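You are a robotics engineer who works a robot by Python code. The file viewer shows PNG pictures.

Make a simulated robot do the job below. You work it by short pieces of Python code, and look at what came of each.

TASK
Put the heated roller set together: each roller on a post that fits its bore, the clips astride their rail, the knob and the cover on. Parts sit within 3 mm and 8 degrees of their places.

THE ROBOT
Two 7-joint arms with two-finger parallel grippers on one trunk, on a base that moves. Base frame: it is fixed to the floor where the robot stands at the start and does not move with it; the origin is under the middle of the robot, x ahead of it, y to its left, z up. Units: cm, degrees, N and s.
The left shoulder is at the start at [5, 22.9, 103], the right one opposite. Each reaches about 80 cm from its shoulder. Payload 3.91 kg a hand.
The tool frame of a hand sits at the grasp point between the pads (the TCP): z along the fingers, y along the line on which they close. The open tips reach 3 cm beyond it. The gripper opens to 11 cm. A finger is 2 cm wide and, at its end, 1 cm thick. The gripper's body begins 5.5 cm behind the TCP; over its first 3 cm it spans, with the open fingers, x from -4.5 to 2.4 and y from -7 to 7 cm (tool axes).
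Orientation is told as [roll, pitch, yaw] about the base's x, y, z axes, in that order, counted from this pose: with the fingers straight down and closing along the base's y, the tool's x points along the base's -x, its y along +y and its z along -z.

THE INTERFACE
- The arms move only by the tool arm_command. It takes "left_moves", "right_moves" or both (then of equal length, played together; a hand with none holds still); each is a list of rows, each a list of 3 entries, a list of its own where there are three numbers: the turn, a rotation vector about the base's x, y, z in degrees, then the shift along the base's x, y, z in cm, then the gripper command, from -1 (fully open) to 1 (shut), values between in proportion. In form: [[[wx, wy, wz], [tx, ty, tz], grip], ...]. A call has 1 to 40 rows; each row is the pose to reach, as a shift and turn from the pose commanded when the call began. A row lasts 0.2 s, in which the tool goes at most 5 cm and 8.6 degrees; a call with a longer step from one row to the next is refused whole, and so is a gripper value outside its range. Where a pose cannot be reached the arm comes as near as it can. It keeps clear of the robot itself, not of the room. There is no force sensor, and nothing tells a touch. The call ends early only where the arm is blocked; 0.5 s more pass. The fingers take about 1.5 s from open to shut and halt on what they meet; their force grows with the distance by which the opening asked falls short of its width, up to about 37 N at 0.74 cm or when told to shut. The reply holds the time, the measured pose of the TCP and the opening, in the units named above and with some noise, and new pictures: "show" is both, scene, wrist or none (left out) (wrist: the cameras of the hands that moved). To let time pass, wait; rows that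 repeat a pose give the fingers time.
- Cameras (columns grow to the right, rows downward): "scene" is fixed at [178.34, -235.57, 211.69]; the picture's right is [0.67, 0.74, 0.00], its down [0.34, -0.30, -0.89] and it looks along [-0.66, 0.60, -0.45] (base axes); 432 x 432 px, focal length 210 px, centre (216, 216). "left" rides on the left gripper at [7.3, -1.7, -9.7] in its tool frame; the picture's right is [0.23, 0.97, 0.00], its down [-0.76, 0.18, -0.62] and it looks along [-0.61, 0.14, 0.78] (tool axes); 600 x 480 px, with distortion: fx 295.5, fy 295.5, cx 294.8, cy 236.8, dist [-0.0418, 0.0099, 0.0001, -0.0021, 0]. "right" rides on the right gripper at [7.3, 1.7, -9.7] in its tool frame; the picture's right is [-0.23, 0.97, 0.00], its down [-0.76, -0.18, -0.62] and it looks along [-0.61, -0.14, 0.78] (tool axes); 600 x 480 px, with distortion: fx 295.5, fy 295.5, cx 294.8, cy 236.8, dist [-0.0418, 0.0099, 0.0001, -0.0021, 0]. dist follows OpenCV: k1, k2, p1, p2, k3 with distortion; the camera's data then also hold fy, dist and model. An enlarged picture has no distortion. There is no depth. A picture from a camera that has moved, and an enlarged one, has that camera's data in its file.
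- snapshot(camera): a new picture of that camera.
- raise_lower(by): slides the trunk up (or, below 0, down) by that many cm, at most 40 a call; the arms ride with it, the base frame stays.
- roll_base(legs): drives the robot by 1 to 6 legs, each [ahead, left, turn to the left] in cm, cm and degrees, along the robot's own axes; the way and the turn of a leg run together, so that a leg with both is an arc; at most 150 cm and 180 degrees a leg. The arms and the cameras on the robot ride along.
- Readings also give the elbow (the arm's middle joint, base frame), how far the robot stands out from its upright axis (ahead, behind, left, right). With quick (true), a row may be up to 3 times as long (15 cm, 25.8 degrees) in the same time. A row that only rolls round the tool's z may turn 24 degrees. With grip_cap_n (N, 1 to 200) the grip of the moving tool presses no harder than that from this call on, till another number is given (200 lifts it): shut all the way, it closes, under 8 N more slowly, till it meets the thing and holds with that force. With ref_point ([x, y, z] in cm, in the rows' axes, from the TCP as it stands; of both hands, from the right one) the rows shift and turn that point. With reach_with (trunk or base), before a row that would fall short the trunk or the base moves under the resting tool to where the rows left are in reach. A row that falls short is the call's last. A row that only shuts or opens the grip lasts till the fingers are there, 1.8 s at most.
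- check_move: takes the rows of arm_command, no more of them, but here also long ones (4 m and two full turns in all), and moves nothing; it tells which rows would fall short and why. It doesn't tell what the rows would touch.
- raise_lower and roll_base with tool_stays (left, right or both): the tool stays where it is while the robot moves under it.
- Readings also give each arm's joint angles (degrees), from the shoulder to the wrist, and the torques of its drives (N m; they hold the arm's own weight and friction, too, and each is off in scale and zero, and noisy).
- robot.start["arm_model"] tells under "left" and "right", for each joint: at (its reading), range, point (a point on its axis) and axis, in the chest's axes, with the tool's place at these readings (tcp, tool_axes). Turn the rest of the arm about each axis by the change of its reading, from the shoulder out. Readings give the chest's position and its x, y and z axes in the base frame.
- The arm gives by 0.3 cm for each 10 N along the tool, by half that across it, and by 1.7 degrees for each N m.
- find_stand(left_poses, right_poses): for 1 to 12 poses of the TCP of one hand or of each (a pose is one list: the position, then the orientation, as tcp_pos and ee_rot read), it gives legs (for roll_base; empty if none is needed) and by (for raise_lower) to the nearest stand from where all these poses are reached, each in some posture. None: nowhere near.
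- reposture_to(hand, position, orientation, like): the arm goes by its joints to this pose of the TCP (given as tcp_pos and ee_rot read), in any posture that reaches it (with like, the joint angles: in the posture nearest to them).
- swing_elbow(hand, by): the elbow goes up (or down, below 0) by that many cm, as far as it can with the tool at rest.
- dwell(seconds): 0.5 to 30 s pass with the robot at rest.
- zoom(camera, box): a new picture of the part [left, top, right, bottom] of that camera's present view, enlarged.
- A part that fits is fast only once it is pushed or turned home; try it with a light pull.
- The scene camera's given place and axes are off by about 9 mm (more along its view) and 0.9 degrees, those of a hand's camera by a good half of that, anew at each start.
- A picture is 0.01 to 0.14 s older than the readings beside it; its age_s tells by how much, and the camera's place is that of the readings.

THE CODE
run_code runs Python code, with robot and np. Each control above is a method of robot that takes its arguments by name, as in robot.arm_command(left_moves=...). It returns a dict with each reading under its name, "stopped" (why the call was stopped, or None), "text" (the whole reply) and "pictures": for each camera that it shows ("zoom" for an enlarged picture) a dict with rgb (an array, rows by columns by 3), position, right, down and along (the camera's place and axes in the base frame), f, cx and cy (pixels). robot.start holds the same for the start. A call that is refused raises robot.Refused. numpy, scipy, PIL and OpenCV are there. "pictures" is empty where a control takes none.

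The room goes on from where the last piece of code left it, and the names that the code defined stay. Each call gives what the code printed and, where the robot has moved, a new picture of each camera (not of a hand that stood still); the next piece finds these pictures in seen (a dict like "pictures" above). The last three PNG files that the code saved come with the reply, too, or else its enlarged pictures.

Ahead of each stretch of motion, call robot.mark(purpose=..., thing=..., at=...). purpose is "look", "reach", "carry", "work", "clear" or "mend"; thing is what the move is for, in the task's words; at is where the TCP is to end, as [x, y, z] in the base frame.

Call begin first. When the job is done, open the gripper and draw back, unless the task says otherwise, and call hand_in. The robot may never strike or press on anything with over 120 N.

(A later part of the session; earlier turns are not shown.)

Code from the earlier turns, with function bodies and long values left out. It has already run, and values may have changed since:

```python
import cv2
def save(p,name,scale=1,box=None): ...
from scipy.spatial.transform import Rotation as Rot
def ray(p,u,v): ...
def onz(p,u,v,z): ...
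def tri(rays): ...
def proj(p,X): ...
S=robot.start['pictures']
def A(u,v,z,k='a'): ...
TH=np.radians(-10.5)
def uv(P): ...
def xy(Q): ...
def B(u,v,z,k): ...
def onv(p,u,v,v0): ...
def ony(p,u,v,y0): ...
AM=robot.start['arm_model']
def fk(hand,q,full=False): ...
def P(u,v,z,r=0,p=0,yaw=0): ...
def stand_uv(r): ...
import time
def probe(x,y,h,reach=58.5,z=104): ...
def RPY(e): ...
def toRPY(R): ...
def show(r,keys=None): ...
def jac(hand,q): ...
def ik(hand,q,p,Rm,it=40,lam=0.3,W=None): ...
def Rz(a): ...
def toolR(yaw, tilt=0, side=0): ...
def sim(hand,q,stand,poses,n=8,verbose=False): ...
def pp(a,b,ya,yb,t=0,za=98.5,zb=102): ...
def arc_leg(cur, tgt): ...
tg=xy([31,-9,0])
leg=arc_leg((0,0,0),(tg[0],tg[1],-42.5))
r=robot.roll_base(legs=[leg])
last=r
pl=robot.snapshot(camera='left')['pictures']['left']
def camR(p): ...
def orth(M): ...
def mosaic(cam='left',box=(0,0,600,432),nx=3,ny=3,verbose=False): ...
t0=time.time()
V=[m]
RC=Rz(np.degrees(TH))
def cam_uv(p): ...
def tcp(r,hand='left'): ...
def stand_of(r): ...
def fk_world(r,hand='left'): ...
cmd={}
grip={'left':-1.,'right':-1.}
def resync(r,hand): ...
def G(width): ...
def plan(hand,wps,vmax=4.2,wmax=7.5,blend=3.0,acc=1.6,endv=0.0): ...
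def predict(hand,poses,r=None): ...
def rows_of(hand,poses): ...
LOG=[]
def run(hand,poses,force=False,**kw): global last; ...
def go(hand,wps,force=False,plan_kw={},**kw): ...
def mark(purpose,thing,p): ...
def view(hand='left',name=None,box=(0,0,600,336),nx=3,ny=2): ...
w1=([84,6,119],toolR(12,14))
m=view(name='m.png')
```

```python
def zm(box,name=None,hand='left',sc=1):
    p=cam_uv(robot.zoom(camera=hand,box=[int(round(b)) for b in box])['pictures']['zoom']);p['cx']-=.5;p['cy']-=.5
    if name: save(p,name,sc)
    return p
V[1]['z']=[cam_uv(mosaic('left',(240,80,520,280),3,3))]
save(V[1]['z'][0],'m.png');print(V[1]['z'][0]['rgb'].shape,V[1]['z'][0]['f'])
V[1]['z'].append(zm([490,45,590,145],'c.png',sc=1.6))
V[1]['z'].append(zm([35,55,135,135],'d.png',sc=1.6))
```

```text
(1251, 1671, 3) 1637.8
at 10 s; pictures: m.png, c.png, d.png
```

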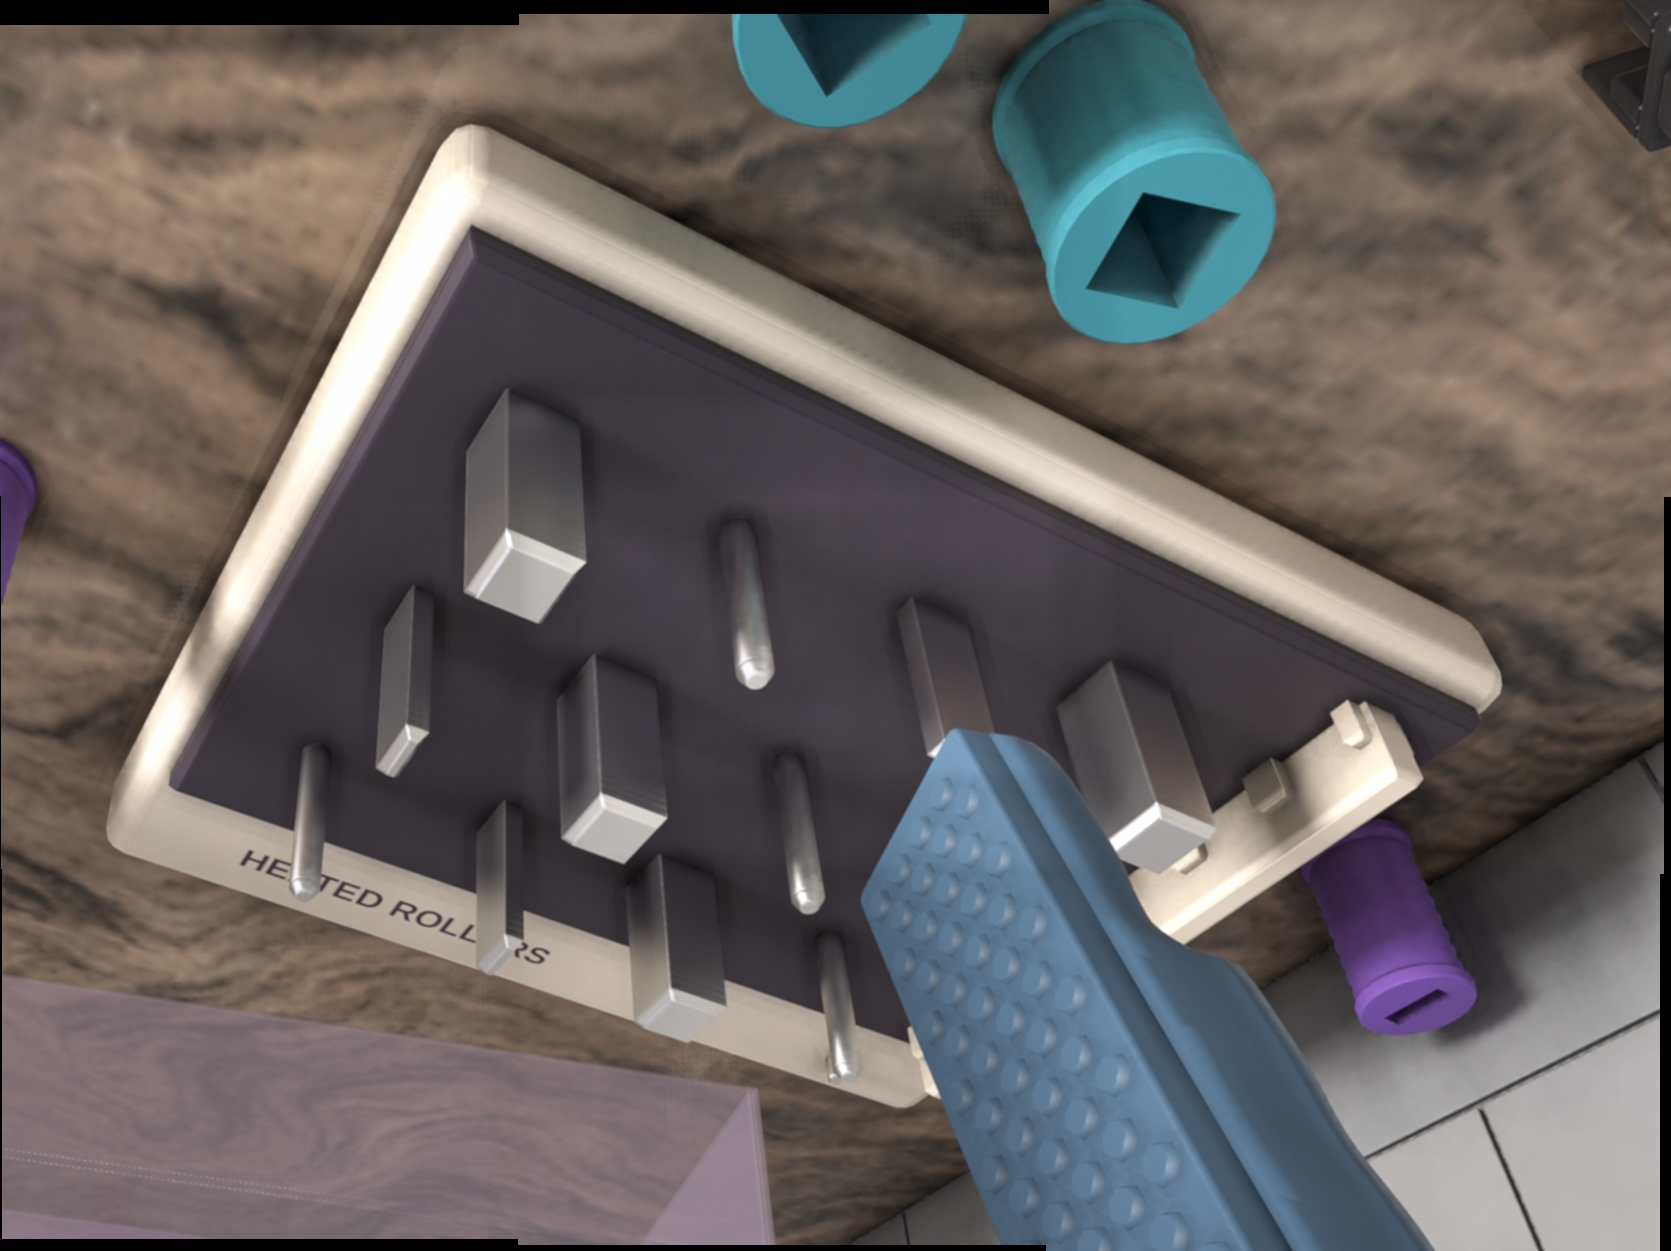

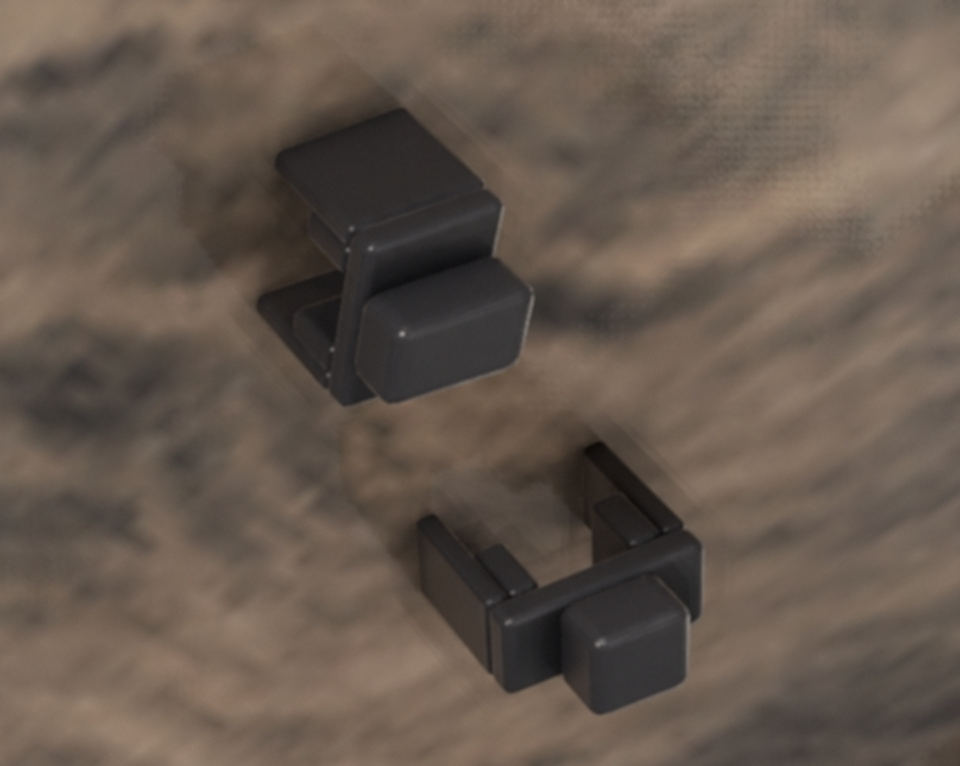

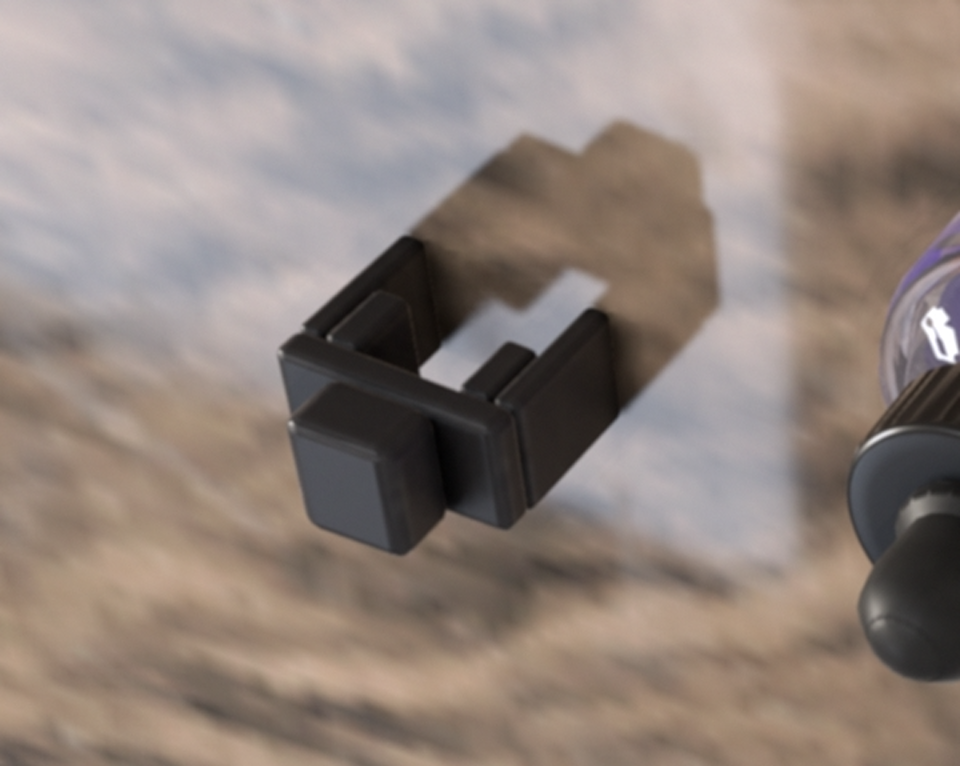

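```python
w2=([73,21,115],toolR(6,0))
print(predict('left',plan('left',[w2])),predict('left',plan('left',[w2,([70.8,20.3,98.5],toolR(0,0))])))
mark('reach','teal roller',w2[0])
go('left',[w2])
m=view(name='m.png')
```

```text
{'err': np.float64(0.0), 'elbow_v': np.float64(37.9), 'elbow_z': np.float64(121.3), 'margin': array([44., 28., 43., 15., 70.,  0., 96.]), 'q': array([ 115.6,  119.5,  -90.7,  129. ,   94.1, -114.7,   48.6]), 'n': 7} {'err': np.float64(0.0), 'elbow_v': np.float64(38.0), 'elbow_z': np.float64(119.7), 'margin': array([44., 18., 24., 11., 70.,  2., 96.]), 'q': array([ 110.9,  128.6, -122.7,  131.9,   69.7,  -87. ,   39.6]), 'n': 11}
t 12.3 rows 7 tcp [ 72.89  21.09 114.97] dp [-0.11  0.09 -0.03] dw [-0.   0.1 -0.2] grip 10.96 q [106.5, 119.5, -84.2, 129.0, 96.6, -110.8, 48.1] elbow [ 51.  38. 123.] stopped None
at 12 s; pictures: scene, left, m.png
```

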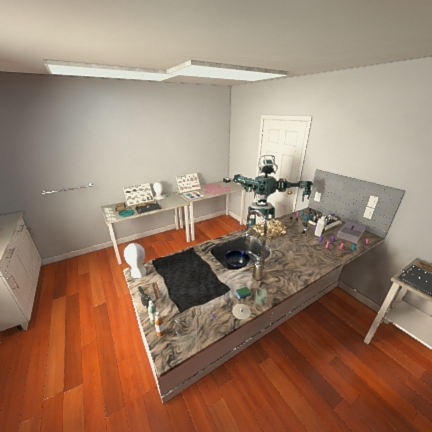

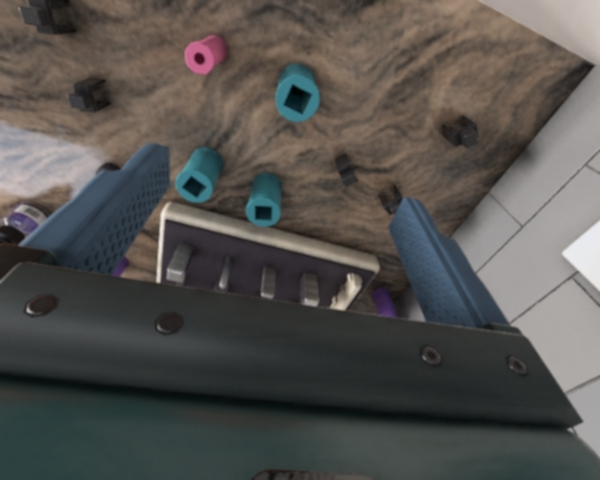

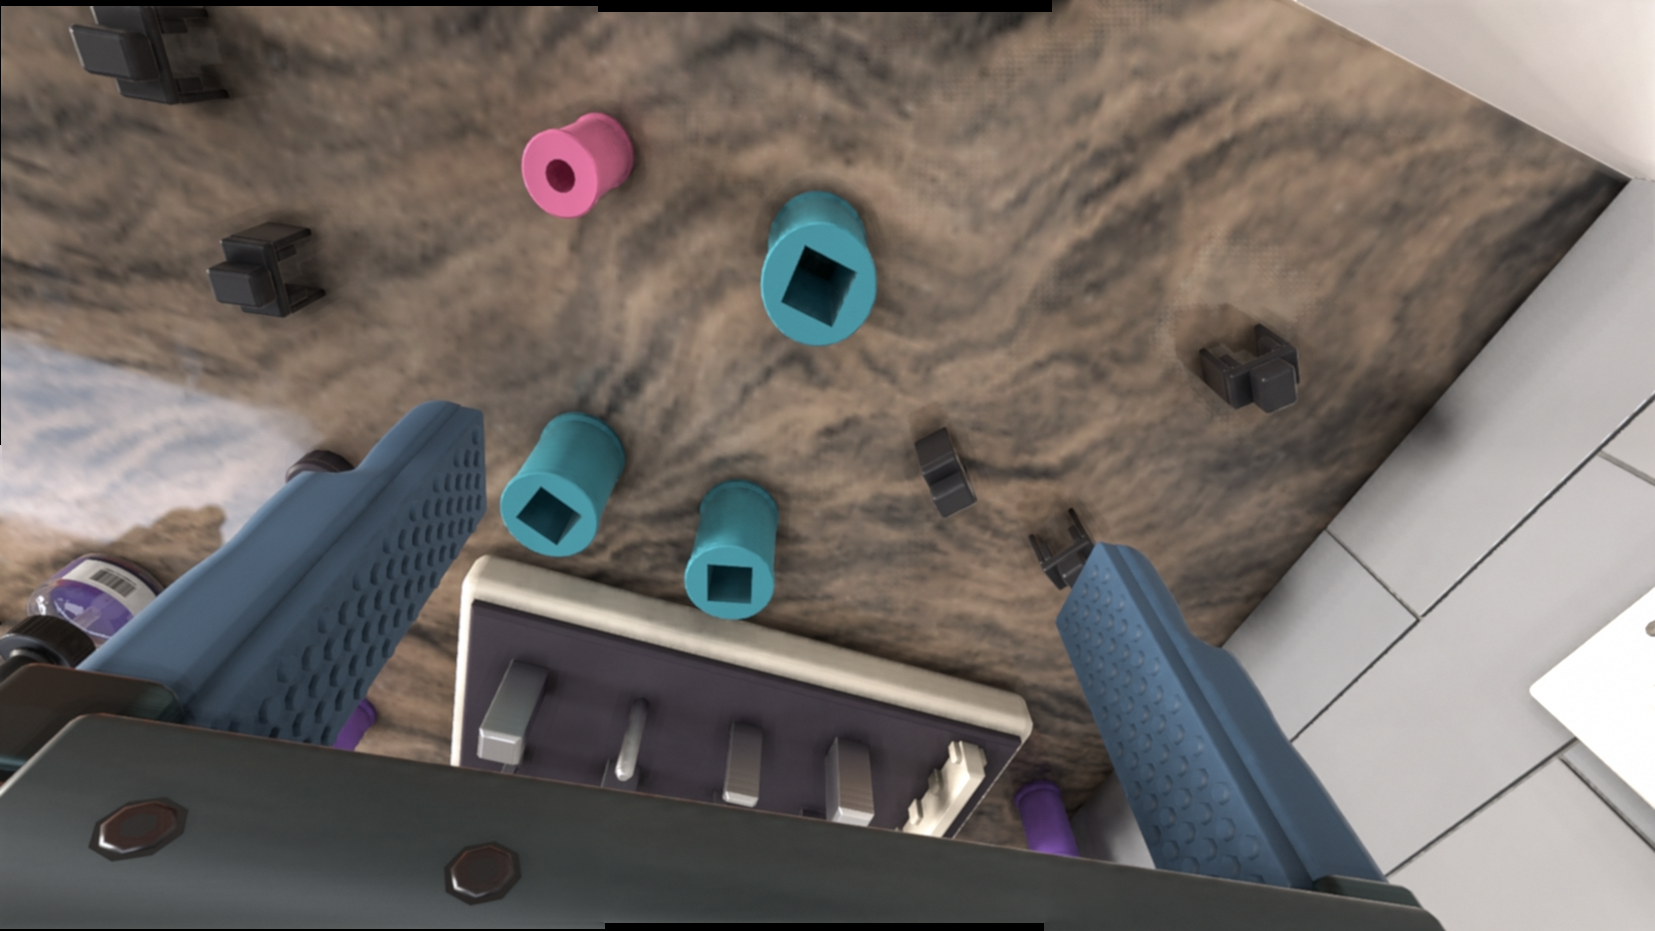

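```python
from scipy.optimize import least_squares
from scipy import ndimage as ndi
def tcp_mean(m):
    return (m['tcp'][0]+m['fk'][0])/2,orth(m['tcp'][1]+m['fk'][1])
for m in V:
    for k in('tcp','fk','cmd'):
        p,Rm=m[k];print(m['id'],k,(Rm.T@(m['position']-p)).round(3),np.round(Rm.T@m['along'],4),np.round(Rm.T@m['right'],4))
for h in('left','right'):
    p=cam_uv(S[h]);tp,tR=tcp(robot.start,h);print(h,(tR.T@(p['position']-tp)).round(3),np.round(tR.T@p['along'],4),np.round(tR.T@p['right'],4))
m=V[2];p,Rm=m['cmd']
mt=dict(m);mt['position']=np.array([7.3,-1.7,-9.7])
for k in('right','down','along'): mt[k]=Rm.T@m[k]
print(proj(mt,[[1,-5.48,3],[-1,-5.48,3],[1,5.48,3],[-1,5.48,3]]).round(0),m['f'],m['cx'],m['cy'])
zf=[zm([120,130,200,200],'c.png',sc=1.5),zm([370,185,450,255],'d.png',sc=1.5)]
```

```text
0 tcp [ 7.426 -1.65  -9.65 ] [-0.6077  0.141   0.7816] [0.2278 0.9737 0.0014]
0 fk [ 7.529 -1.722 -9.56 ] [-0.6079  0.1404  0.7815] [0.2272 0.9738 0.0018]
0 cmd [ 7.477 -1.686 -9.605] [-0.6078  0.1407  0.7815] [0.2275 0.9738 0.0016]
1 tcp [ 7.408 -1.625 -9.537] [-0.6064  0.1409  0.7826] [2.274e-01 9.738e-01 9.000e-04]
1 fk [ 7.382 -1.513 -9.432] [-0.6055  0.1425  0.7829] [ 2.287e-01  9.735e-01 -4.000e-04]
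1 cmd [ 7.143 -1.509 -9.706] [-0.6062  0.1381  0.7832] [0.229  0.9734 0.0056]
2 tcp [ 7.398 -1.63  -9.537] [-0.6076  0.1397  0.7819] [0.2266 0.974  0.0021]
2 fk [ 7.273 -1.553 -9.542] [-0.6066  0.1405  0.7825] [0.228  0.9737 0.002 ]
2 cmd [ 7.489 -1.507 -9.52 ] [-0.6067  0.1376  0.7829] [0.2232 0.9748 0.0017]
left [ 7.303 -1.707 -9.5  ] [-0.6072  0.1413  0.7818] [ 2.259e-01  9.742e-01 -5.000e-04]
right [ 7.35  1.71 -9.74] [-0.607  -0.1427  0.7818] [-2.279e-01  9.736e-01  8.000e-04]
[[ 517.  428.]
 [ 518.  527.]
 [1103.  550.]
 [1059.  631.]] 766.8 810.813475177305 645.4593229235008
at 12 s; pictures: c.png, d.png
```

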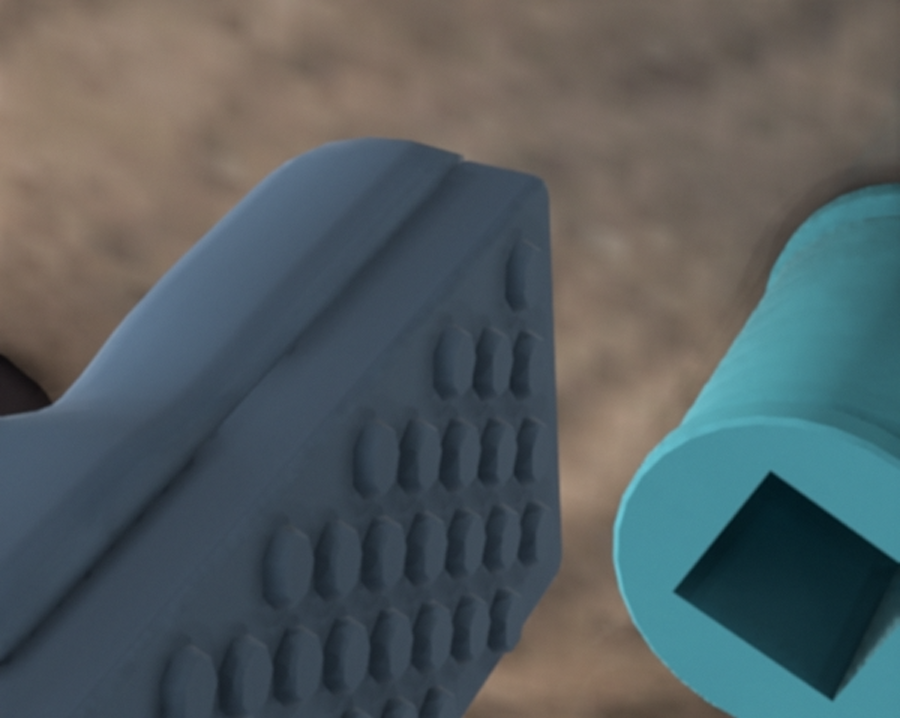

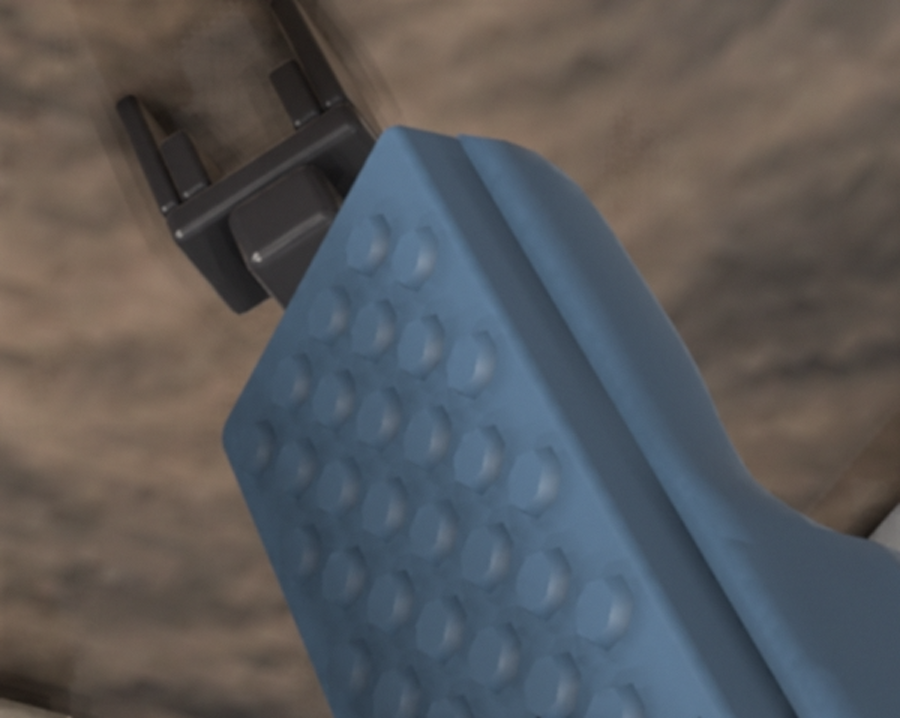

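```python
Mrep_t=np.array([7.37,-1.63,-9.53]);Mrep_R=orth(np.mean([tcp_mean(m)[1].T@camR(m) for m in V],0))
for m in V: m['rep']=(m['position'].copy(),camR(m).copy())
def tool_meas(m):
    Rr=m['rep'][1]@Mrep_R.T;Rm=orth(m['tcp'][1]+m['fk'][1]+Rr)
    return (m['tcp'][0]+m['fk'][0]+m['rep'][0]-Rm@Mrep_t)/3,Rm
HE=dict(t=np.array([7.3,-1.7,-9.7]),R=Mrep_R.copy());ZC=91.0
def setpose(m,tool=None):
    if tool is not None: m['tool']=tool
    p,Rm=m['tool'];Rc=Rm@HE['R']
    for q in [m]+m.get('z',[]):
        q['position']=p+Rm@HE['t'];q['right'],q['down'],q['along']=Rc[:,0],Rc[:,1],Rc[:,2]
for m in V: setpose(m,tool_meas(m))
def toolcam(q):
    t=dict(q);t['position']=HE['t'];t['right'],t['down'],t['along']=HE['R'].T;return t
def cmask(m):
    if 'mask' in m: return m['mask']
    a=cv2.GaussianBlur(m['rgb'],(0,0),2).astype(float);r,g,b=a[...,0],a[...,1],a[...,2]
    ok=(r>b*1.08)&(r>g*1.03)&(g>b*0.98)&(r>35)&(r<215)
    H,W=ok.shape;xx,yy=np.meshgrid((np.arange(W)-m['cx'])/m['f'],(np.arange(H)-m['cy'])/m['f'])
    ok&=yy<0.175+0.135*xx   # gripper body
    ok=cv2.morphologyEx(ok.astype(np.uint8),cv2.MORPH_CLOSE,np.ones((15,15),np.uint8))&(a.sum(2)>0)
    m['mask']=cv2.erode(ok.astype(np.uint8),np.ones((7,7),np.uint8));return m['mask']
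OB=(58,-45,155,49);RES=0.05
def ortho(m,z=None,box=OB,res=RES,color=False):
    z=ZC if z is None else z
    Rc=camR(m);K=np.array([[m['f'],0,m['cx']],[0,m['f'],m['cy']],[0,0,1]])
    Hm=K@Rc.T@np.array([[res,0,box[0]-m['position'][0]],[0,res,box[1]-m['position'][1]],[0,0,z-m['position'][2]]])
    sz=(int((box[2]-box[0])/res),int((box[3]-box[1])/res));fl=cv2.INTER_LINEAR|cv2.WARP_INVERSE_MAP
    if color: return cv2.warpPerspective(m['rgb'],Hm,sz,flags=cv2.INTER_CUBIC|cv2.WARP_INVERSE_MAP)
    g=np.log(cv2.GaussianBlur(m['rgb'].astype(np.float32).mean(2),(0,0),1)+8)
    im=cv2.warpPerspective(g,Hm,sz,flags=fl);mk=cv2.warpPerspective(cmask(m),Hm,sz,flags=cv2.INTER_NEAREST|cv2.WARP_INVERSE_MAP)
    xx,yy=np.meshgrid(np.arange(sz[0]),np.arange(sz[1]));dep=Hm[2,0]*xx+Hm[2,1]*yy+Hm[2,2];mk=mk&(dep>1)&(dep<55)
    U=box[0]+xx*res;Vv=box[1]+yy*res
    mk=mk&~((U>86)&(U<115)&(Vv>8)&(Vv<44))&~((U<97)&(Vv<-24))&(U>59.5)&(Vv<47)
    mf=mk.astype(np.float32);bl=lambda s_:cv2.GaussianBlur(im*mf,(0,0),s_)/np.maximum(cv2.GaussianBlur(mf,(0,0),s_),1e-3)
    return ((bl(1.2)-bl(9))*mf).astype(np.float32),mk.astype(np.uint8)
def match(a,b,oa=None,ob=None,half=26,srch=30,step=36,thr=0.8):
    (A_,ma),(B_,mb)=oa or ortho(a),ob or ortho(b);out=[]
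    both=cv2.erode(ma&mb,np.ones((2*half+1,2*half+1),np.uint8));e=half+srch
    for y in range(e,A_.shape[0]-e,step):
        for x in range(e,A_.shape[1]-e,step):
            if not both[y,x]: continue
            T=A_[y-half:y+half+1,x-half:x+half+1];c=cv2.matchTemplate(B_[y-e:y+e+1,x-e:x+e+1],T,cv2.TM_CCOEFF_NORMED)
            j,i=np.unravel_index(c.argmax(),c.shape)
            if c[j,i]<thr or min(i,j)<1 or max(i,j)>=c.shape[0]-1: continue
            gx,gy=(c[j,i+1]-c[j,i-1])/2,(c[j+1,i]-c[j-1,i])/2
            Hs=np.array([[c[j,i+1]+c[j,i-1]-2*c[j,i],(c[j+1,i+1]+c[j-1,i-1]-c[j+1,i-1]-c[j-1,i+1])/4],[0,c[j+1,i]+c[j-1,i]-2*c[j,i]]]);Hs[1,0]=Hs[0,1]
            if np.linalg.eigvalsh(-Hs)[0]<0.006: continue
            d=-np.linalg.solve(Hs,[gx,gy])+[i-srch,j-srch]
            pa=np.array([OB[0]+x*RES,OB[1]+y*RES,ZC]);pb=pa+[d[0]*RES,d[1]*RES,0]
            na=(pa-a['position'])@camR(a);nb=(pb-b['position'])@camR(b)
            out.append(np.r_[na/na[2],nb/nb[2],d*RES,pa[:2]])
    return np.array(out).reshape(-1,10)
O={m['id']:ortho(m) for m in V};MT={}
for i,j in[(0,1),(1,2),(0,2)]:
    MT[i,j]=match(V[i],V[j],O[i],O[j]);print(i,j,len(MT[i,j]),np.median(MT[i,j][:,6:8],0),MT[i,j][:,6:8].std(0))
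save(np.hstack([ortho(m,color=True,res=0.15) for m in V]),'m.png')
```

```text
0 1 71 [ 0.23194236 -0.77261519] [0.09235887 0.04483589]
1 2 33 [ 0.18984339 -0.14562682] [0.01467925 0.04564325]
0 2 14 [ 0.37680982 -1.22658805] [0.01157784 0.04148127]
at 12 s; pictures: m.png
```

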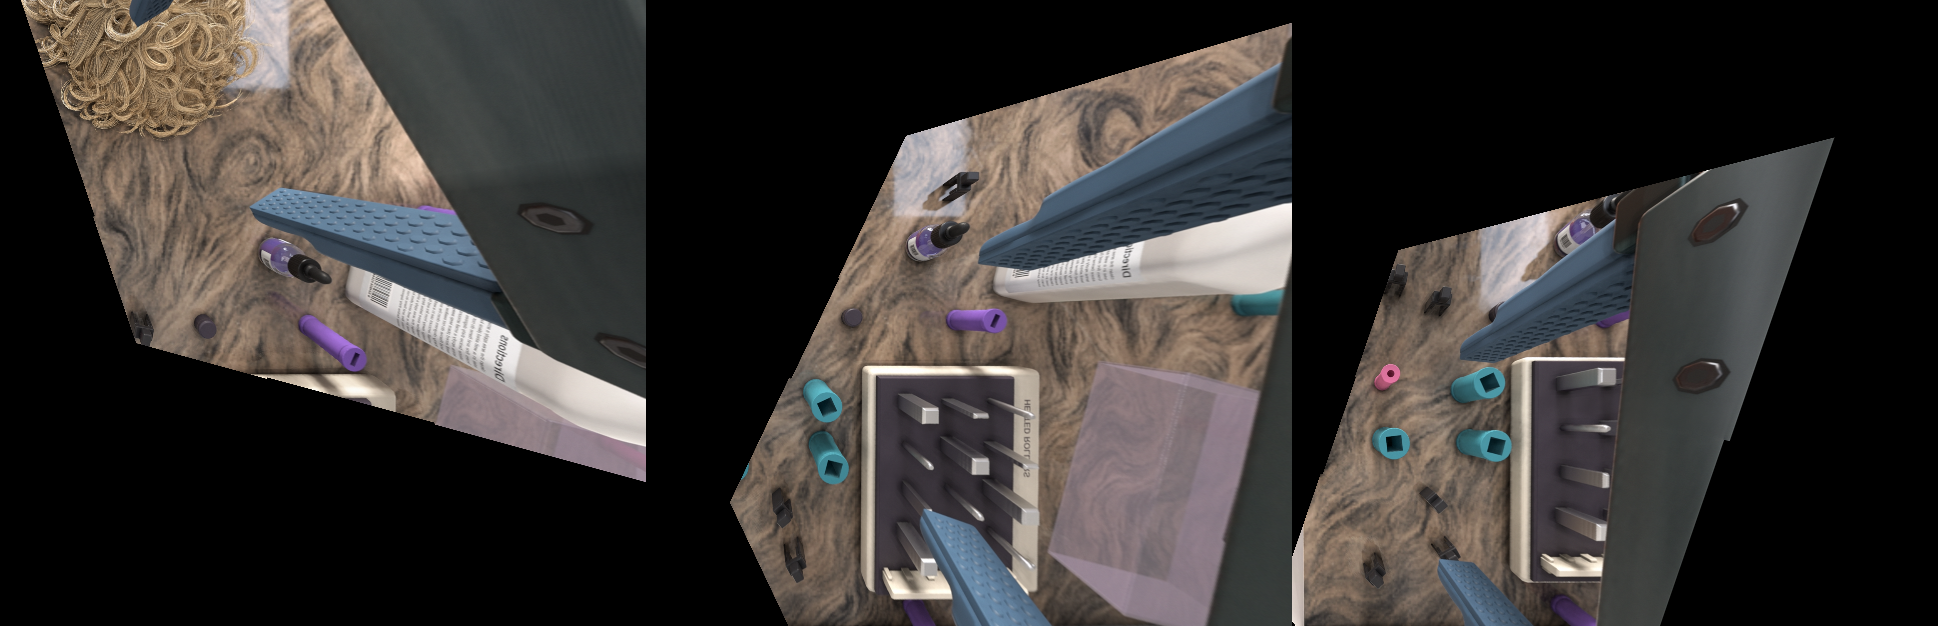

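```python
def nrm(p,u,v,sc=1):
    u=(u+.5)/sc-.5;v=(v+.5)/sc-.5
    return np.array([(u-p['cx'])/p['f'],(v-p['cy'])/p['f'],1.])
FING=[(nrm(zf[0],548,178,1.5),1,-1),(nrm(zf[0],562,572,1.5),-1,-1),(nrm(zf[1],396,123,1.5),1,1),(nrm(zf[1],219,437,1.5),-1,1)]
PTS={}   # name -> list of (view id, normalised ray)
FP=np.array([1.,5.58,3.])
def ba(verbose=True,ids=None):
    global ZC,FP
    ids=ids or [m['id'] for m in V];ix={i:k for k,i in enumerate(ids)};meas={i:tool_meas(V[i]) for i in ids}
    def unpack(x):
        t=np.array([7.3,-1.7,-9.7])+x[:3];Rh=Rot.from_rotvec(np.radians(x[3:6])).as_matrix()@Mrep_R;T={};C={}
        for i in ids:
            d=x[10+6*ix[i]:16+6*ix[i]];p=meas[i][0]+d[:3];Rm=Rot.from_rotvec(np.radians(d[3:])).as_matrix()@meas[i][1]
            T[i]=(p,Rm);C[i]=(p+Rm@t,Rm@Rh)
        return t,Rh,91+x[6],np.array([1,5.58,3])+x[7:10],T,C
    def res(x,parts=False):
        t,Rh,zc,fp,T,C=unpack(x);r=[x[:3]/.6,x[3:6]/.7,x[6:7]/2,x[7:10]/[.05,.08,.05],(x[10:].reshape(-1,6)/[.05,.05,.05,.06,.06,.06]).ravel()];rf=[];rm=[];rp=[]
        for n,sx,sy in FING:
            c=(np.array([sx*fp[0],sy*fp[1],fp[2]])-t)@Rh;rf.append((c[:2]/c[2]-n[:2])/0.0015)
        for (i,j),M in MT.items():
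            if len(M)==0 or i not in ix or j not in ix: continue
            g=[]
            for k,n in((i,M[:,:3]),(j,M[:,3:6])):
                d=n@C[k][1].T;g.append(C[k][0][:2]+d[:,:2]*((zc-C[k][0][2])/d[:,2:]))
            e=(g[0]-g[1])/0.02;e=e/np.sqrt(np.sqrt(1+(e**2).sum(1,keepdims=True)/2));rm.append(e.ravel()*min(1,np.sqrt(40/len(M))))
        for nme,obs in PTS.items():
            obs=[o for o in obs if o[0] in ix]
            if len(obs)<2: continue
            X,_=tri([(C[i][0],C[i][1]@n/np.linalg.norm(n)) for i,n in obs])
            for i,n in obs: c=(X-C[i][0])@C[i][1];rp.append((c[:2]/c[2]-n[:2])/0.001)
        if parts: return r,rf,rm,rp
        return np.concatenate(r+rf+rm+rp)
    o=least_squares(res,np.zeros(10+6*len(ids)),diff_step=None,x_scale=0.1)
    t,Rh,ZC,FP,T,C=unpack(o.x);HE['t'],HE['R']=t,Rh
    for i in ids: setpose(V[i],T[i])
    if verbose:
        sd=np.sqrt(np.diag(np.linalg.inv(o.jac.T@o.jac)));r,rf,rm,rp=res(o.x,True)
        print('HE t',t.round(3),'rot',o.x[3:6].round(2),'zc %.3f'%ZC,'finger',FP.round(3));print('sd',sd[:10].round(3))
        print('finger res',np.round(np.concatenate(rf),1),'match rms',np.round([np.sqrt((e**2).mean()) for e in rm],2),'pts rms',np.sqrt((np.concatenate(rp)**2).mean()).round(2) if rp else None)
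        print('pose corr',o.x[10:].reshape(-1,6).round(2))
ba()
O={m['id']:ortho(m) for m in V}
for i,j in[(0,1),(1,2),(0,2)]:
    MT[i,j]=match(V[i],V[j],O[i],O[j],srch=8,step=26,thr=.75);print(i,j,len(MT[i,j]),np.median(MT[i,j][:,6:8],0),MT[i,j][:,6:8].std(0))
ba()
```

```text
HE t [ 7.112 -1.415 -9.477] rot [-0.26 -0.4   0.05] zc 91.515 finger [0.988 5.609 2.994]
sd [0.074 0.025 0.131 0.049 0.068 0.074 0.183 0.015 0.057 0.049]
finger res [-0.  -0.2  0.1 -0.1 -0.6 -0.2  0.5  0.5] match rms [0.34 0.57 0.59] pts rms None
pose corr [[ 0.01 -0.    0.    0.    0.02  0.03]
 [-0.02  0.    0.01 -0.    0.   -0.11]
 [ 0.02  0.   -0.01  0.04 -0.02  0.08]]
0 1 130 [0.00123848 0.0008234 ] [0.01044509 0.00898601]
1 2 55 [-0.00143823 -0.00023866] [0.0139589 0.0174512]
0 2 27 [ 0.00049241 -0.00685452] [0.00772481 0.00918671]
HE t [ 7.12  -1.414 -9.466] rot [-0.26 -0.45  0.05] zc 91.505 finger [0.988 5.607 2.994]
sd [0.074 0.025 0.131 0.048 0.072 0.074 0.183 0.015 0.057 0.049]
finger res [-0.1 -0.2  0.1 -0.1 -0.6 -0.2  0.5  0.5] match rms [0.22 0.46 0.36] pts rms None
pose corr [[ 0.01  0.    0.01  0.01  0.02  0.01]
 [-0.02 -0.    0.02 -0.01  0.01 -0.1 ]
 [ 0.01  0.   -0.03  0.04 -0.03  0.08]]
at 12 s; pictures: none, as the robot has not moved
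```

```python
def T3d(*obs):
    X,e=tri([ray(p,u,v) for p,u,v in obs]);return X,np.round(e,3)
a=[(1065,167),(1087,209),(1039,245),(1014,204),(1187,291),(1232,303),(1206,343),(1162,333)]
b=[(542,488),(581,515),(558,545),(516,517),(707,565),(752,567),(752,604),(707,601)]
for k in (0,4):
    for sh in range(4):
        rs=[T3d((V[1],*a[k+i]),(V[2],*b[k+(i+sh)%4])) for i in range(4)]
        if max(r[1].max() for r in rs)<0.15: print(k,sh,[(r[0].round(2),r[1][0]) for r in rs])
V[2]['z']=[cam_uv(mosaic('left',(150,190,400,320),3,2))];setpose(V[2])
save(V[2]['z'][0],'m.png');print(V[2]['z'][0]['rgb'].shape)
```

```text
0 0 [(array([82.41, 13.66, 97.58]), np.float64(0.024)), (array([83.15, 15.24, 97.51]), np.float64(0.02)), (array([84.91, 14.55, 97.43]), np.float64(0.012)), (array([84.11, 12.83, 97.52]), np.float64(0.012))]
4 0 [(array([83.81, 20.55, 97.55]), np.float64(0.013)), (array([83.37, 22.38, 97.53]), np.float64(0.042)), (array([85.08, 22.85, 97.56]), np.float64(0.044)), (array([85.52, 20.97, 97.61]), np.float64(0.048))]
(884, 1639, 3)
at 12 s; pictures: m.png
```

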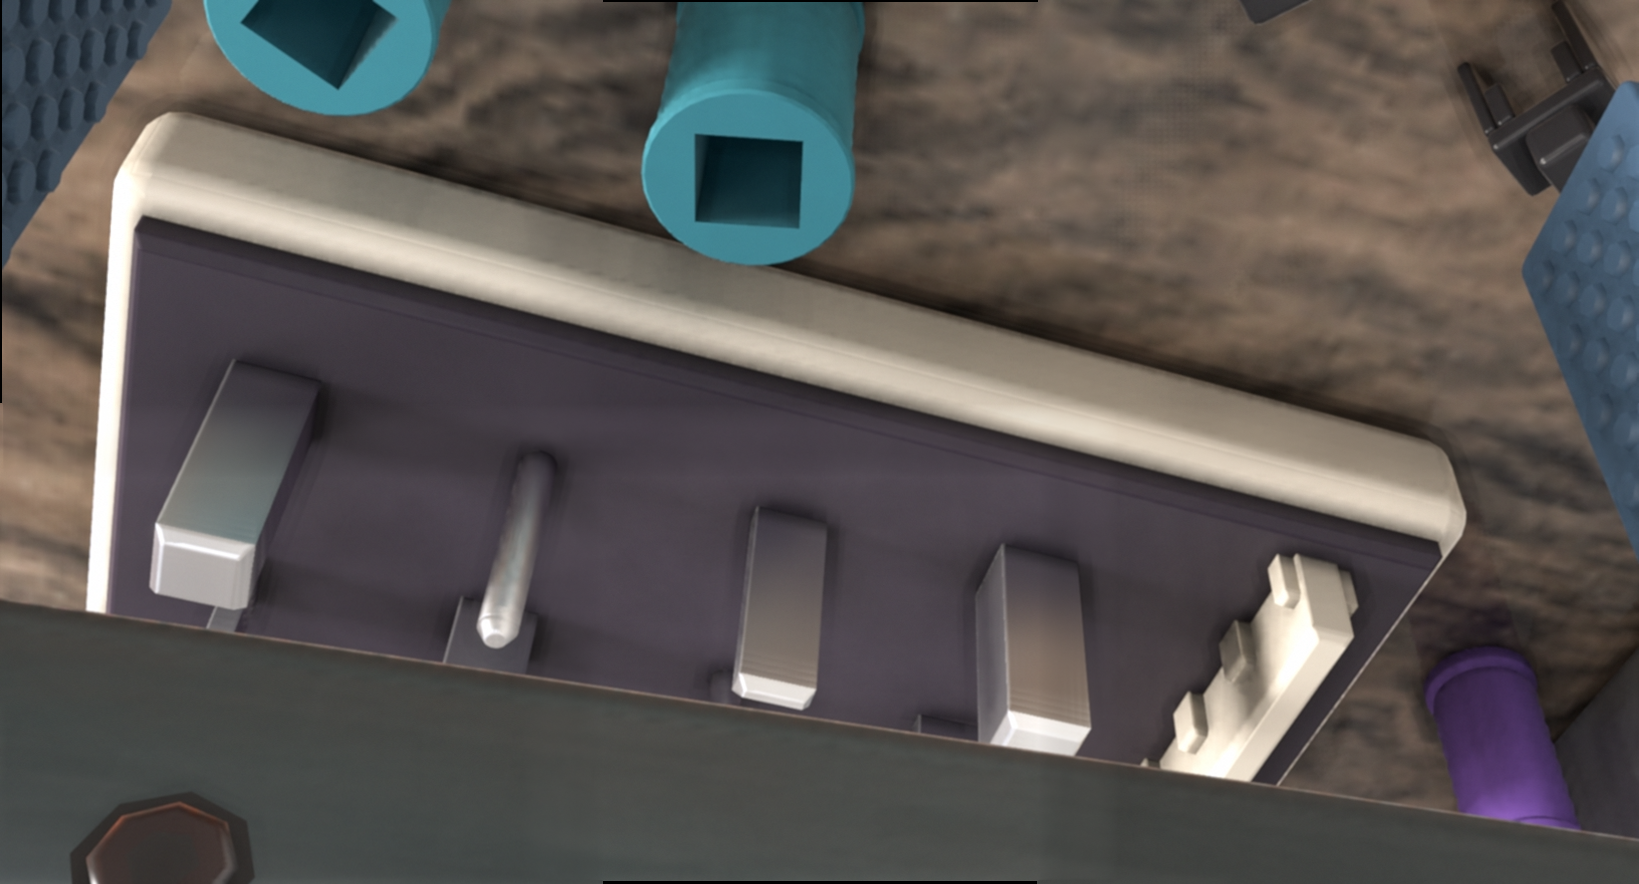

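```python
A1,A2=V[1]['z'][0],V[2]['z'][0]
pairs=dict(deck_low=((473,226),(143,216)),deck_top=((474,248),(136,229)),deckR_low=((1478,712),(1441,542)),
 p11_b0=((510,388),(234,359)),p11_b1=((579,422),(320,381)),p11_s0=((508,529),(157,521)),p11_s1=((585,562),(256,543)),p11_t0=((512,547),(163,543)),p11_t2=((539,623),(238,610)),p11_t3=((480,600),(157,595)),
 p12_top=((754,675),(495,637)),p13_b0=((913,597),(757,506)),p13_b1=((968,625),(827,523)),p14_b0=((1112,661),(1003,544)),p14_b1=((1171,690),(1079,562)),p14_s0=((1157,802),(1011,711)),p14_s1=((1215,829),(1090,728)),
 p22_b0=((594,654),(461,597)),p22_b1=((656,680),(536,615)),rail_t0=((1396,768),(1318,630)),rail_t1=((1422,778),(1353,636)),rail_b0=((1362,701),(1296,554)),rail_b1=((1388,712),(1337,564)))
for n,(p,q) in pairs.items():
    X,e=T3d((A1,*p),(A2,*q));print(n,X.round(2),e[0]);PTS[n]=[(1,nrm(A1,*p)),(2,nrm(A2,*q))]
```

```text
deck_low [90.87 10.82 95.  ] 0.002
deck_top [90.93 10.88 95.48] 0.098
deckR_low [90.8  39.69 94.99] 0.05
p11_b0 [93.29 13.04 95.81] 0.002
p11_b1 [93.35 14.78 95.8 ] 0.01
p11_s0 [ 93.37  13.01 100.44] 0.02
p11_s1 [ 93.41  14.79 100.39] 0.014
p11_t0 [ 93.56  13.21 100.71] 0.015
p11_t2 [ 95.05  14.69 100.66] 0.017
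p11_t3 [ 94.92  13.24 100.83] 0.0
p12_top [ 94.28  19.48 100.58] 0.044
p13_b0 [93.92 24.29 95.78] 0.006
p13_b1 [93.91 25.91 95.86] 0.039
p14_b0 [93.3  29.82 95.78] 0.003
p14_b1 [93.25 31.63 95.88] 0.044
p14_s0 [ 93.39  29.88 100.38] 0.029
p14_s1 [ 93.38  31.63 100.42] 0.008
p22_b0 [98.97 18.62 95.75] 0.012
p22_b1 [98.87 20.37 95.89] 0.001
rail_t0 [91.57 36.39 97.88] 0.013
rail_t1 [91.52 37.22 97.87] 0.004
rail_b0 [91.57 36.24 95.66] 0.014
rail_b1 [91.66 37.33 95.5 ] 0.055
at 12 s; pictures: none, as the robot has not moved
```

```python
def seg(a,b,n=10,trim=.12):
    t=np.linspace(trim,1-trim,n)[:,None];return np.array(a)*(1-t)+np.array(b)*t
def circ(c,r,Rm=np.eye(3),a0=0,a1=360,n=48):
    t=np.radians(np.linspace(a0,a1,n));return np.array(c)+np.stack([r*np.cos(t),r*np.sin(t),0*t],1)@Rm.T
def rect(c,a,b,Rm,n=10,trim=.12):
    P_=[np.array(c)+Rm@np.array([sx*a/2,sy*b/2,0]) for sx,sy in((1,1),(-1,1),(-1,-1),(1,-1))]
    return [seg(P_[i],P_[(i+1)%4],n,trim) for i in range(4)]
def gimg(p):
    if 'g' not in p: p['g']=cv2.GaussianBlur(np.sqrt(p['rgb'].astype(np.float32)+4)*16,(0,0),0.9)
    return p['g']
def edges(p,curves,s,minpk=2.0):
    g=gimg(p);H,W=g.shape[:2];Q=[];N=[]
    for c in curves:
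        q=proj(p,c);t=np.gradient(q,axis=0);t/=np.linalg.norm(t,axis=1,keepdims=True)+1e-9;Q.append(q);N.append(np.stack([-t[:,1],t[:,0]],1))
    Q=np.vstack(Q);N=np.vstack(N);o=np.arange(-s-2,s+2.01,.5);T=np.stack([N[:,1],-N[:,0]],1);prof=0
    for k in(-1.5,0,1.5):
        XY=(Q[:,None]+N[:,None]*o[None,:,None]+k*T[:,None]).astype(np.float32);prof=prof+cv2.remap(g,XY[...,0],XY[...,1],cv2.INTER_LINEAR,borderMode=cv2.BORDER_REPLICATE)/3
    gr=np.linalg.norm(np.gradient(prof,axis=1),axis=2)*2;w=gr*np.exp(-.5*(o/(s*1.0))**2);w[:,:3]=0;w[:,-3:]=0
    k=w.argmax(1);ii=np.arange(len(k));d=np.zeros(len(k))
    for i in ii:
        sl=slice(max(k[i]-4,0),k[i]+5);ww=np.clip(gr[i,sl]-.6*gr[i,k[i]],0,None)+1e-9;d[i]=(o[sl]*ww).sum()/ww.sum()
    pk=gr[ii,k];ok=(pk>minpk)&(Q[:,0]>3)&(Q[:,0]<W-4)&(Q[:,1]>3)&(Q[:,1]<H-4)
    return Q+N*d[:,None],N,ok*np.clip(pk/8,0,1)
def efit(model,x0,views,srch=(10,6,4,3),sig=None,free=None,px=1.0):
    x0=np.array(x0,float);x=x0.copy();free=list(range(len(x))) if free is None else free
    for s in srch:
        E=[edges(p,model(x,p),s) for p in views]
        def res(y):
            z=x.copy();z[free]=y
            r=[((proj(p,np.vstack(model(z,p)))-e[0])*e[1]).sum(1)*e[2]/px for p,e in zip(views,E)]
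            if sig is not None: r.append(((z-x0)/sig)[free])
            return np.concatenate(r)
        o=least_squares(res,x[free],loss='cauchy',f_scale=max(.7,s/4));x[free]=o.x
    n=sum(len(e[2]) for e in E);r=o.fun[:n];w=np.concatenate([e[2] for e in E])
    return x,dict(med=round(float(np.median(np.abs(r[w>0]))),2) if (w>0).any() else None,inl=round(float(((np.abs(r)<1)&(w>0)).mean()),2))
def overlay(p,curves,name=None,sc=1,col=(255,255,0),box=None,pad=None):
    if pad is not None:
        q=proj(p,np.vstack(curves));box=[int(max(0,q[:,0].min()-pad)),int(max(0,q[:,1].min()-pad)),int(q[:,0].max()+pad),int(q[:,1].max()+pad)]
    a=p['rgb'];o=np.zeros(2)
    if box is not None: a=a[box[1]:box[3],box[0]:box[2]];o=np.array(box[:2])
    a=cv2.resize(a,None,fx=sc,fy=sc,interpolation=cv2.INTER_CUBIC) if sc!=1 else a.copy()
    for c in curves:
        for q in (proj(p,c)-o+.5)*sc-.5:
            if np.abs(q).max()<1e4: cv2.circle(a,(int(q[0]*16),int(q[1]*16)),14,col,-1,cv2.LINE_AA,4)
    if name: save(a,name)
    return a
DIM={'T':[1.95,1.88,1.88],'V':[1.4,0.7,1.7],'P':[1.15,0.8,0.8]};HR=6.0
def roller_curves(kind,c,Rm,dim=None,bottom=None):
    r,a,b=dim if dim is not None else DIM[kind]
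    cs=[circ(c,r,Rm)]+([circ(c,a/2,Rm,n=36)] if kind=='P' else rect(c,a,b,Rm))
    return cs
def fit_roller(kind,c0,yaw0,views,fitdim=False,fitz=False,srch=(14,8,5,3)):
    mod=lambda x,p: roller_curves(kind,x[:3],Rz(x[3]),[x[4],x[5],x[6] if kind=='V' else x[5]])
    free=[0,1]+([2] if fitz else [])+([3] if kind!='P' else [])+(([4,5]+([6] if kind=='V' else [])) if fitdim else [])
    return efit(mod,[*c0,yaw0,*DIM[kind]],views,srch,free=free)
def yaw_from(p,a,b,z):
    d=onz(p,*b,z)-onz(p,*a,z);return np.degrees(np.arctan2(d[1],d[0]))
ZT=ZC+HR
OBJ={}
for n,c,yaw,vs in [('T2',[83.65,14.07,ZT],-22,[V[1],V[2]]),('T3',[84.45,21.7,ZT],14,[V[1],V[2]]),('T1',onz(V[2],819,286,ZT),yaw_from(V[2],(805,246),(781,301),ZT),[V[2]])]:
    x,q=fit_roller('T',c,yaw,vs,True,len(vs)>1);print(n,x.round(3),q);OBJ[n]=x[:4]
x,q=fit_roller('P',onz(V[2],560,175,ZT),0,[V[2]],True);print('P1',x.round(3),q);OBJ['P1']=x[:4]
x,q=fit_roller('V',onz(V[1],621,496,ZT),yaw_from(V[1],(605,492),(637,494),ZT)-90,[V[1],V[0]],True,True);print('V2',x.round(3),q);OBJ['V2']=x[:4];DIM['V']=list(x[4:7])
x,q=fit_roller('V',onz(A1,1416,1003,ZT),yaw_from(A1,(1386,1017),(1440,988),ZT)-90,[A1]);print('V1',x.round(3),q);OBJ['V1']=x[:4]
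```

```text
T2 [ 83.641  14.038  97.501 -24.602   1.887   1.841   1.88 ] {'med': 0.29, 'inl': 0.86}
T3 [84.478 21.678 97.494 14.316  1.882  1.844  1.88 ] {'med': 0.34, 'inl': 0.77}
T1 [72.146 21.351 97.505 -5.852  1.895  1.839  1.88 ] {'med': 0.41, 'inl': 0.91}
P1 [71.719 12.946 97.505  0.     1.133  0.848  0.8  ] {'med': 0.32, 'inl': 0.92}
V2 [104.333   3.428  97.5    24.545   1.489   0.563   1.614] {'med': 0.22, 'inl': 0.84}
V1 [98.187 45.691 97.505 89.879  1.489  0.563  1.614] {'med': 0.7, 'inl': 0.55}
at 12 s; pictures: none, as the robot has not moved
```

```python
DIM['T']=[1.89,1.84,1.84];DIM['P']=[1.135,.85,.85]
KIND={(1,1):'T',(1,2):'P',(1,3):'V',(1,4):'T',(2,1):'V',(2,2):'T',(2,3):'P',(2,4):'V',(3,1):'P',(3,2):'V',(3,3):'T',(3,4):'P'}
PYAW={(1,3):0,(2,1):90,(2,4):0,(3,2):90}   # 0: the blade's width lies along v
GX=np.array([94.22,13.9,0,5.6,5.6,95.78,100.72,0.3,1.76,.48,1.55,.76,.18])
def post_c(k,x=None):
    x=GX if x is None else x
    return np.array([x[0],x[1],0])+Rz(x[2])@np.array([(k[0]-1)*x[3],(k[1]-1)*x[4],0])
def post_curves(k,p,x=None,top=True):
    x=GX if x is None else x
    c=post_c(k,x);zd,zt,ch=x[5],x[6],x[7];cs=[];cam=p['position'];Zv=np.array([0,0,1.])
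    c0=post_c(k,GX)
    if KIND[k]=='P':
        d=(c-cam)[:2];d=d/np.linalg.norm(d);n=np.array([-d[1],d[0],0])*x[11]/2
        cs=[seg(c+s_*n+Zv*(zd+.3),c+s_*n+Zv*(zt-ch),14,.05) for s_ in(1,-1)]
        a=np.degrees(np.arctan2(d[1],d[0]));cs.append(circ(c+Zv*zt,x[11]/2-x[12],a0=a-35,a1=a+35,n=5))
    else:
        a,b=(x[8],x[8]) if KIND[k]=='T' else (x[9],x[10]);Rm=Rz(x[2]+PYAW.get(k,0));R0=Rz(GX[2]+PYAW.get(k,0));lc=R0.T@(cam-c0)
        a0,b0=(GX[8],GX[8]) if KIND[k]=='T' else (GX[9],GX[10])
        vis=lambda ax,s_:(s_*lc[0]>a0/2+1) if ax==0 else (s_*lc[1]>b0/2+1)
        C=lambda sx,sy,z,i=0: c+Rm@np.array([sx*(a/2-i),sy*(b/2-i),0])+Zv*z
        for sx in(1,-1):
            for sy in(1,-1):
                if vis(0,sx)!=vis(1,sy): cs.append(seg(C(sx,sy,zd+.2),C(sx,sy,zt-ch),14,.05))
        for s_ in(1,-1):
            if vis(0,s_): cs+= [seg(C(s_,-1,zt-ch),C(s_,1,zt-ch),6,.2),seg(C(s_,-1,zd),C(s_,1,zd),4,.2)]
            elif vis(0,-s_): cs.append(seg(C(s_,-1,zt,x[12]),C(s_,1,zt,x[12]),6,.2))
            if vis(1,s_): cs+=[seg(C(-1,s_,zt-ch),C(1,s_,zt-ch),6,.2),seg(C(-1,s_,zd),C(1,s_,zd),4,.2)]
    return cs
visA={id(A1):[k for k in KIND if k not in[(2,4),(1,3)]],id(A2):[(1,1),(1,2),(1,3),(1,4)]}
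mod=lambda x,p:[c for k in visA[id(p)] for c in post_curves(k,p,x)]
x,q=efit(mod,GX,[A1,A2],(8,5,3,3),sig=np.array([1,1,2,.1,.1,.2,.2,.1,.2,.2,.2,.2,.05]));print(x.round(3),q);GX=x
overlay(A1,mod(GX,A1),'m.png',1.5,box=[250,350,1250,1120],col=(255,0,0));
```

```text
[ 94.272  13.884   0.177   5.601   5.607  95.72  100.728   0.275   1.813
   0.566   1.61    0.786   0.166] {'med': 0.21, 'inl': 0.89}
at 12 s; pictures: m.png
```

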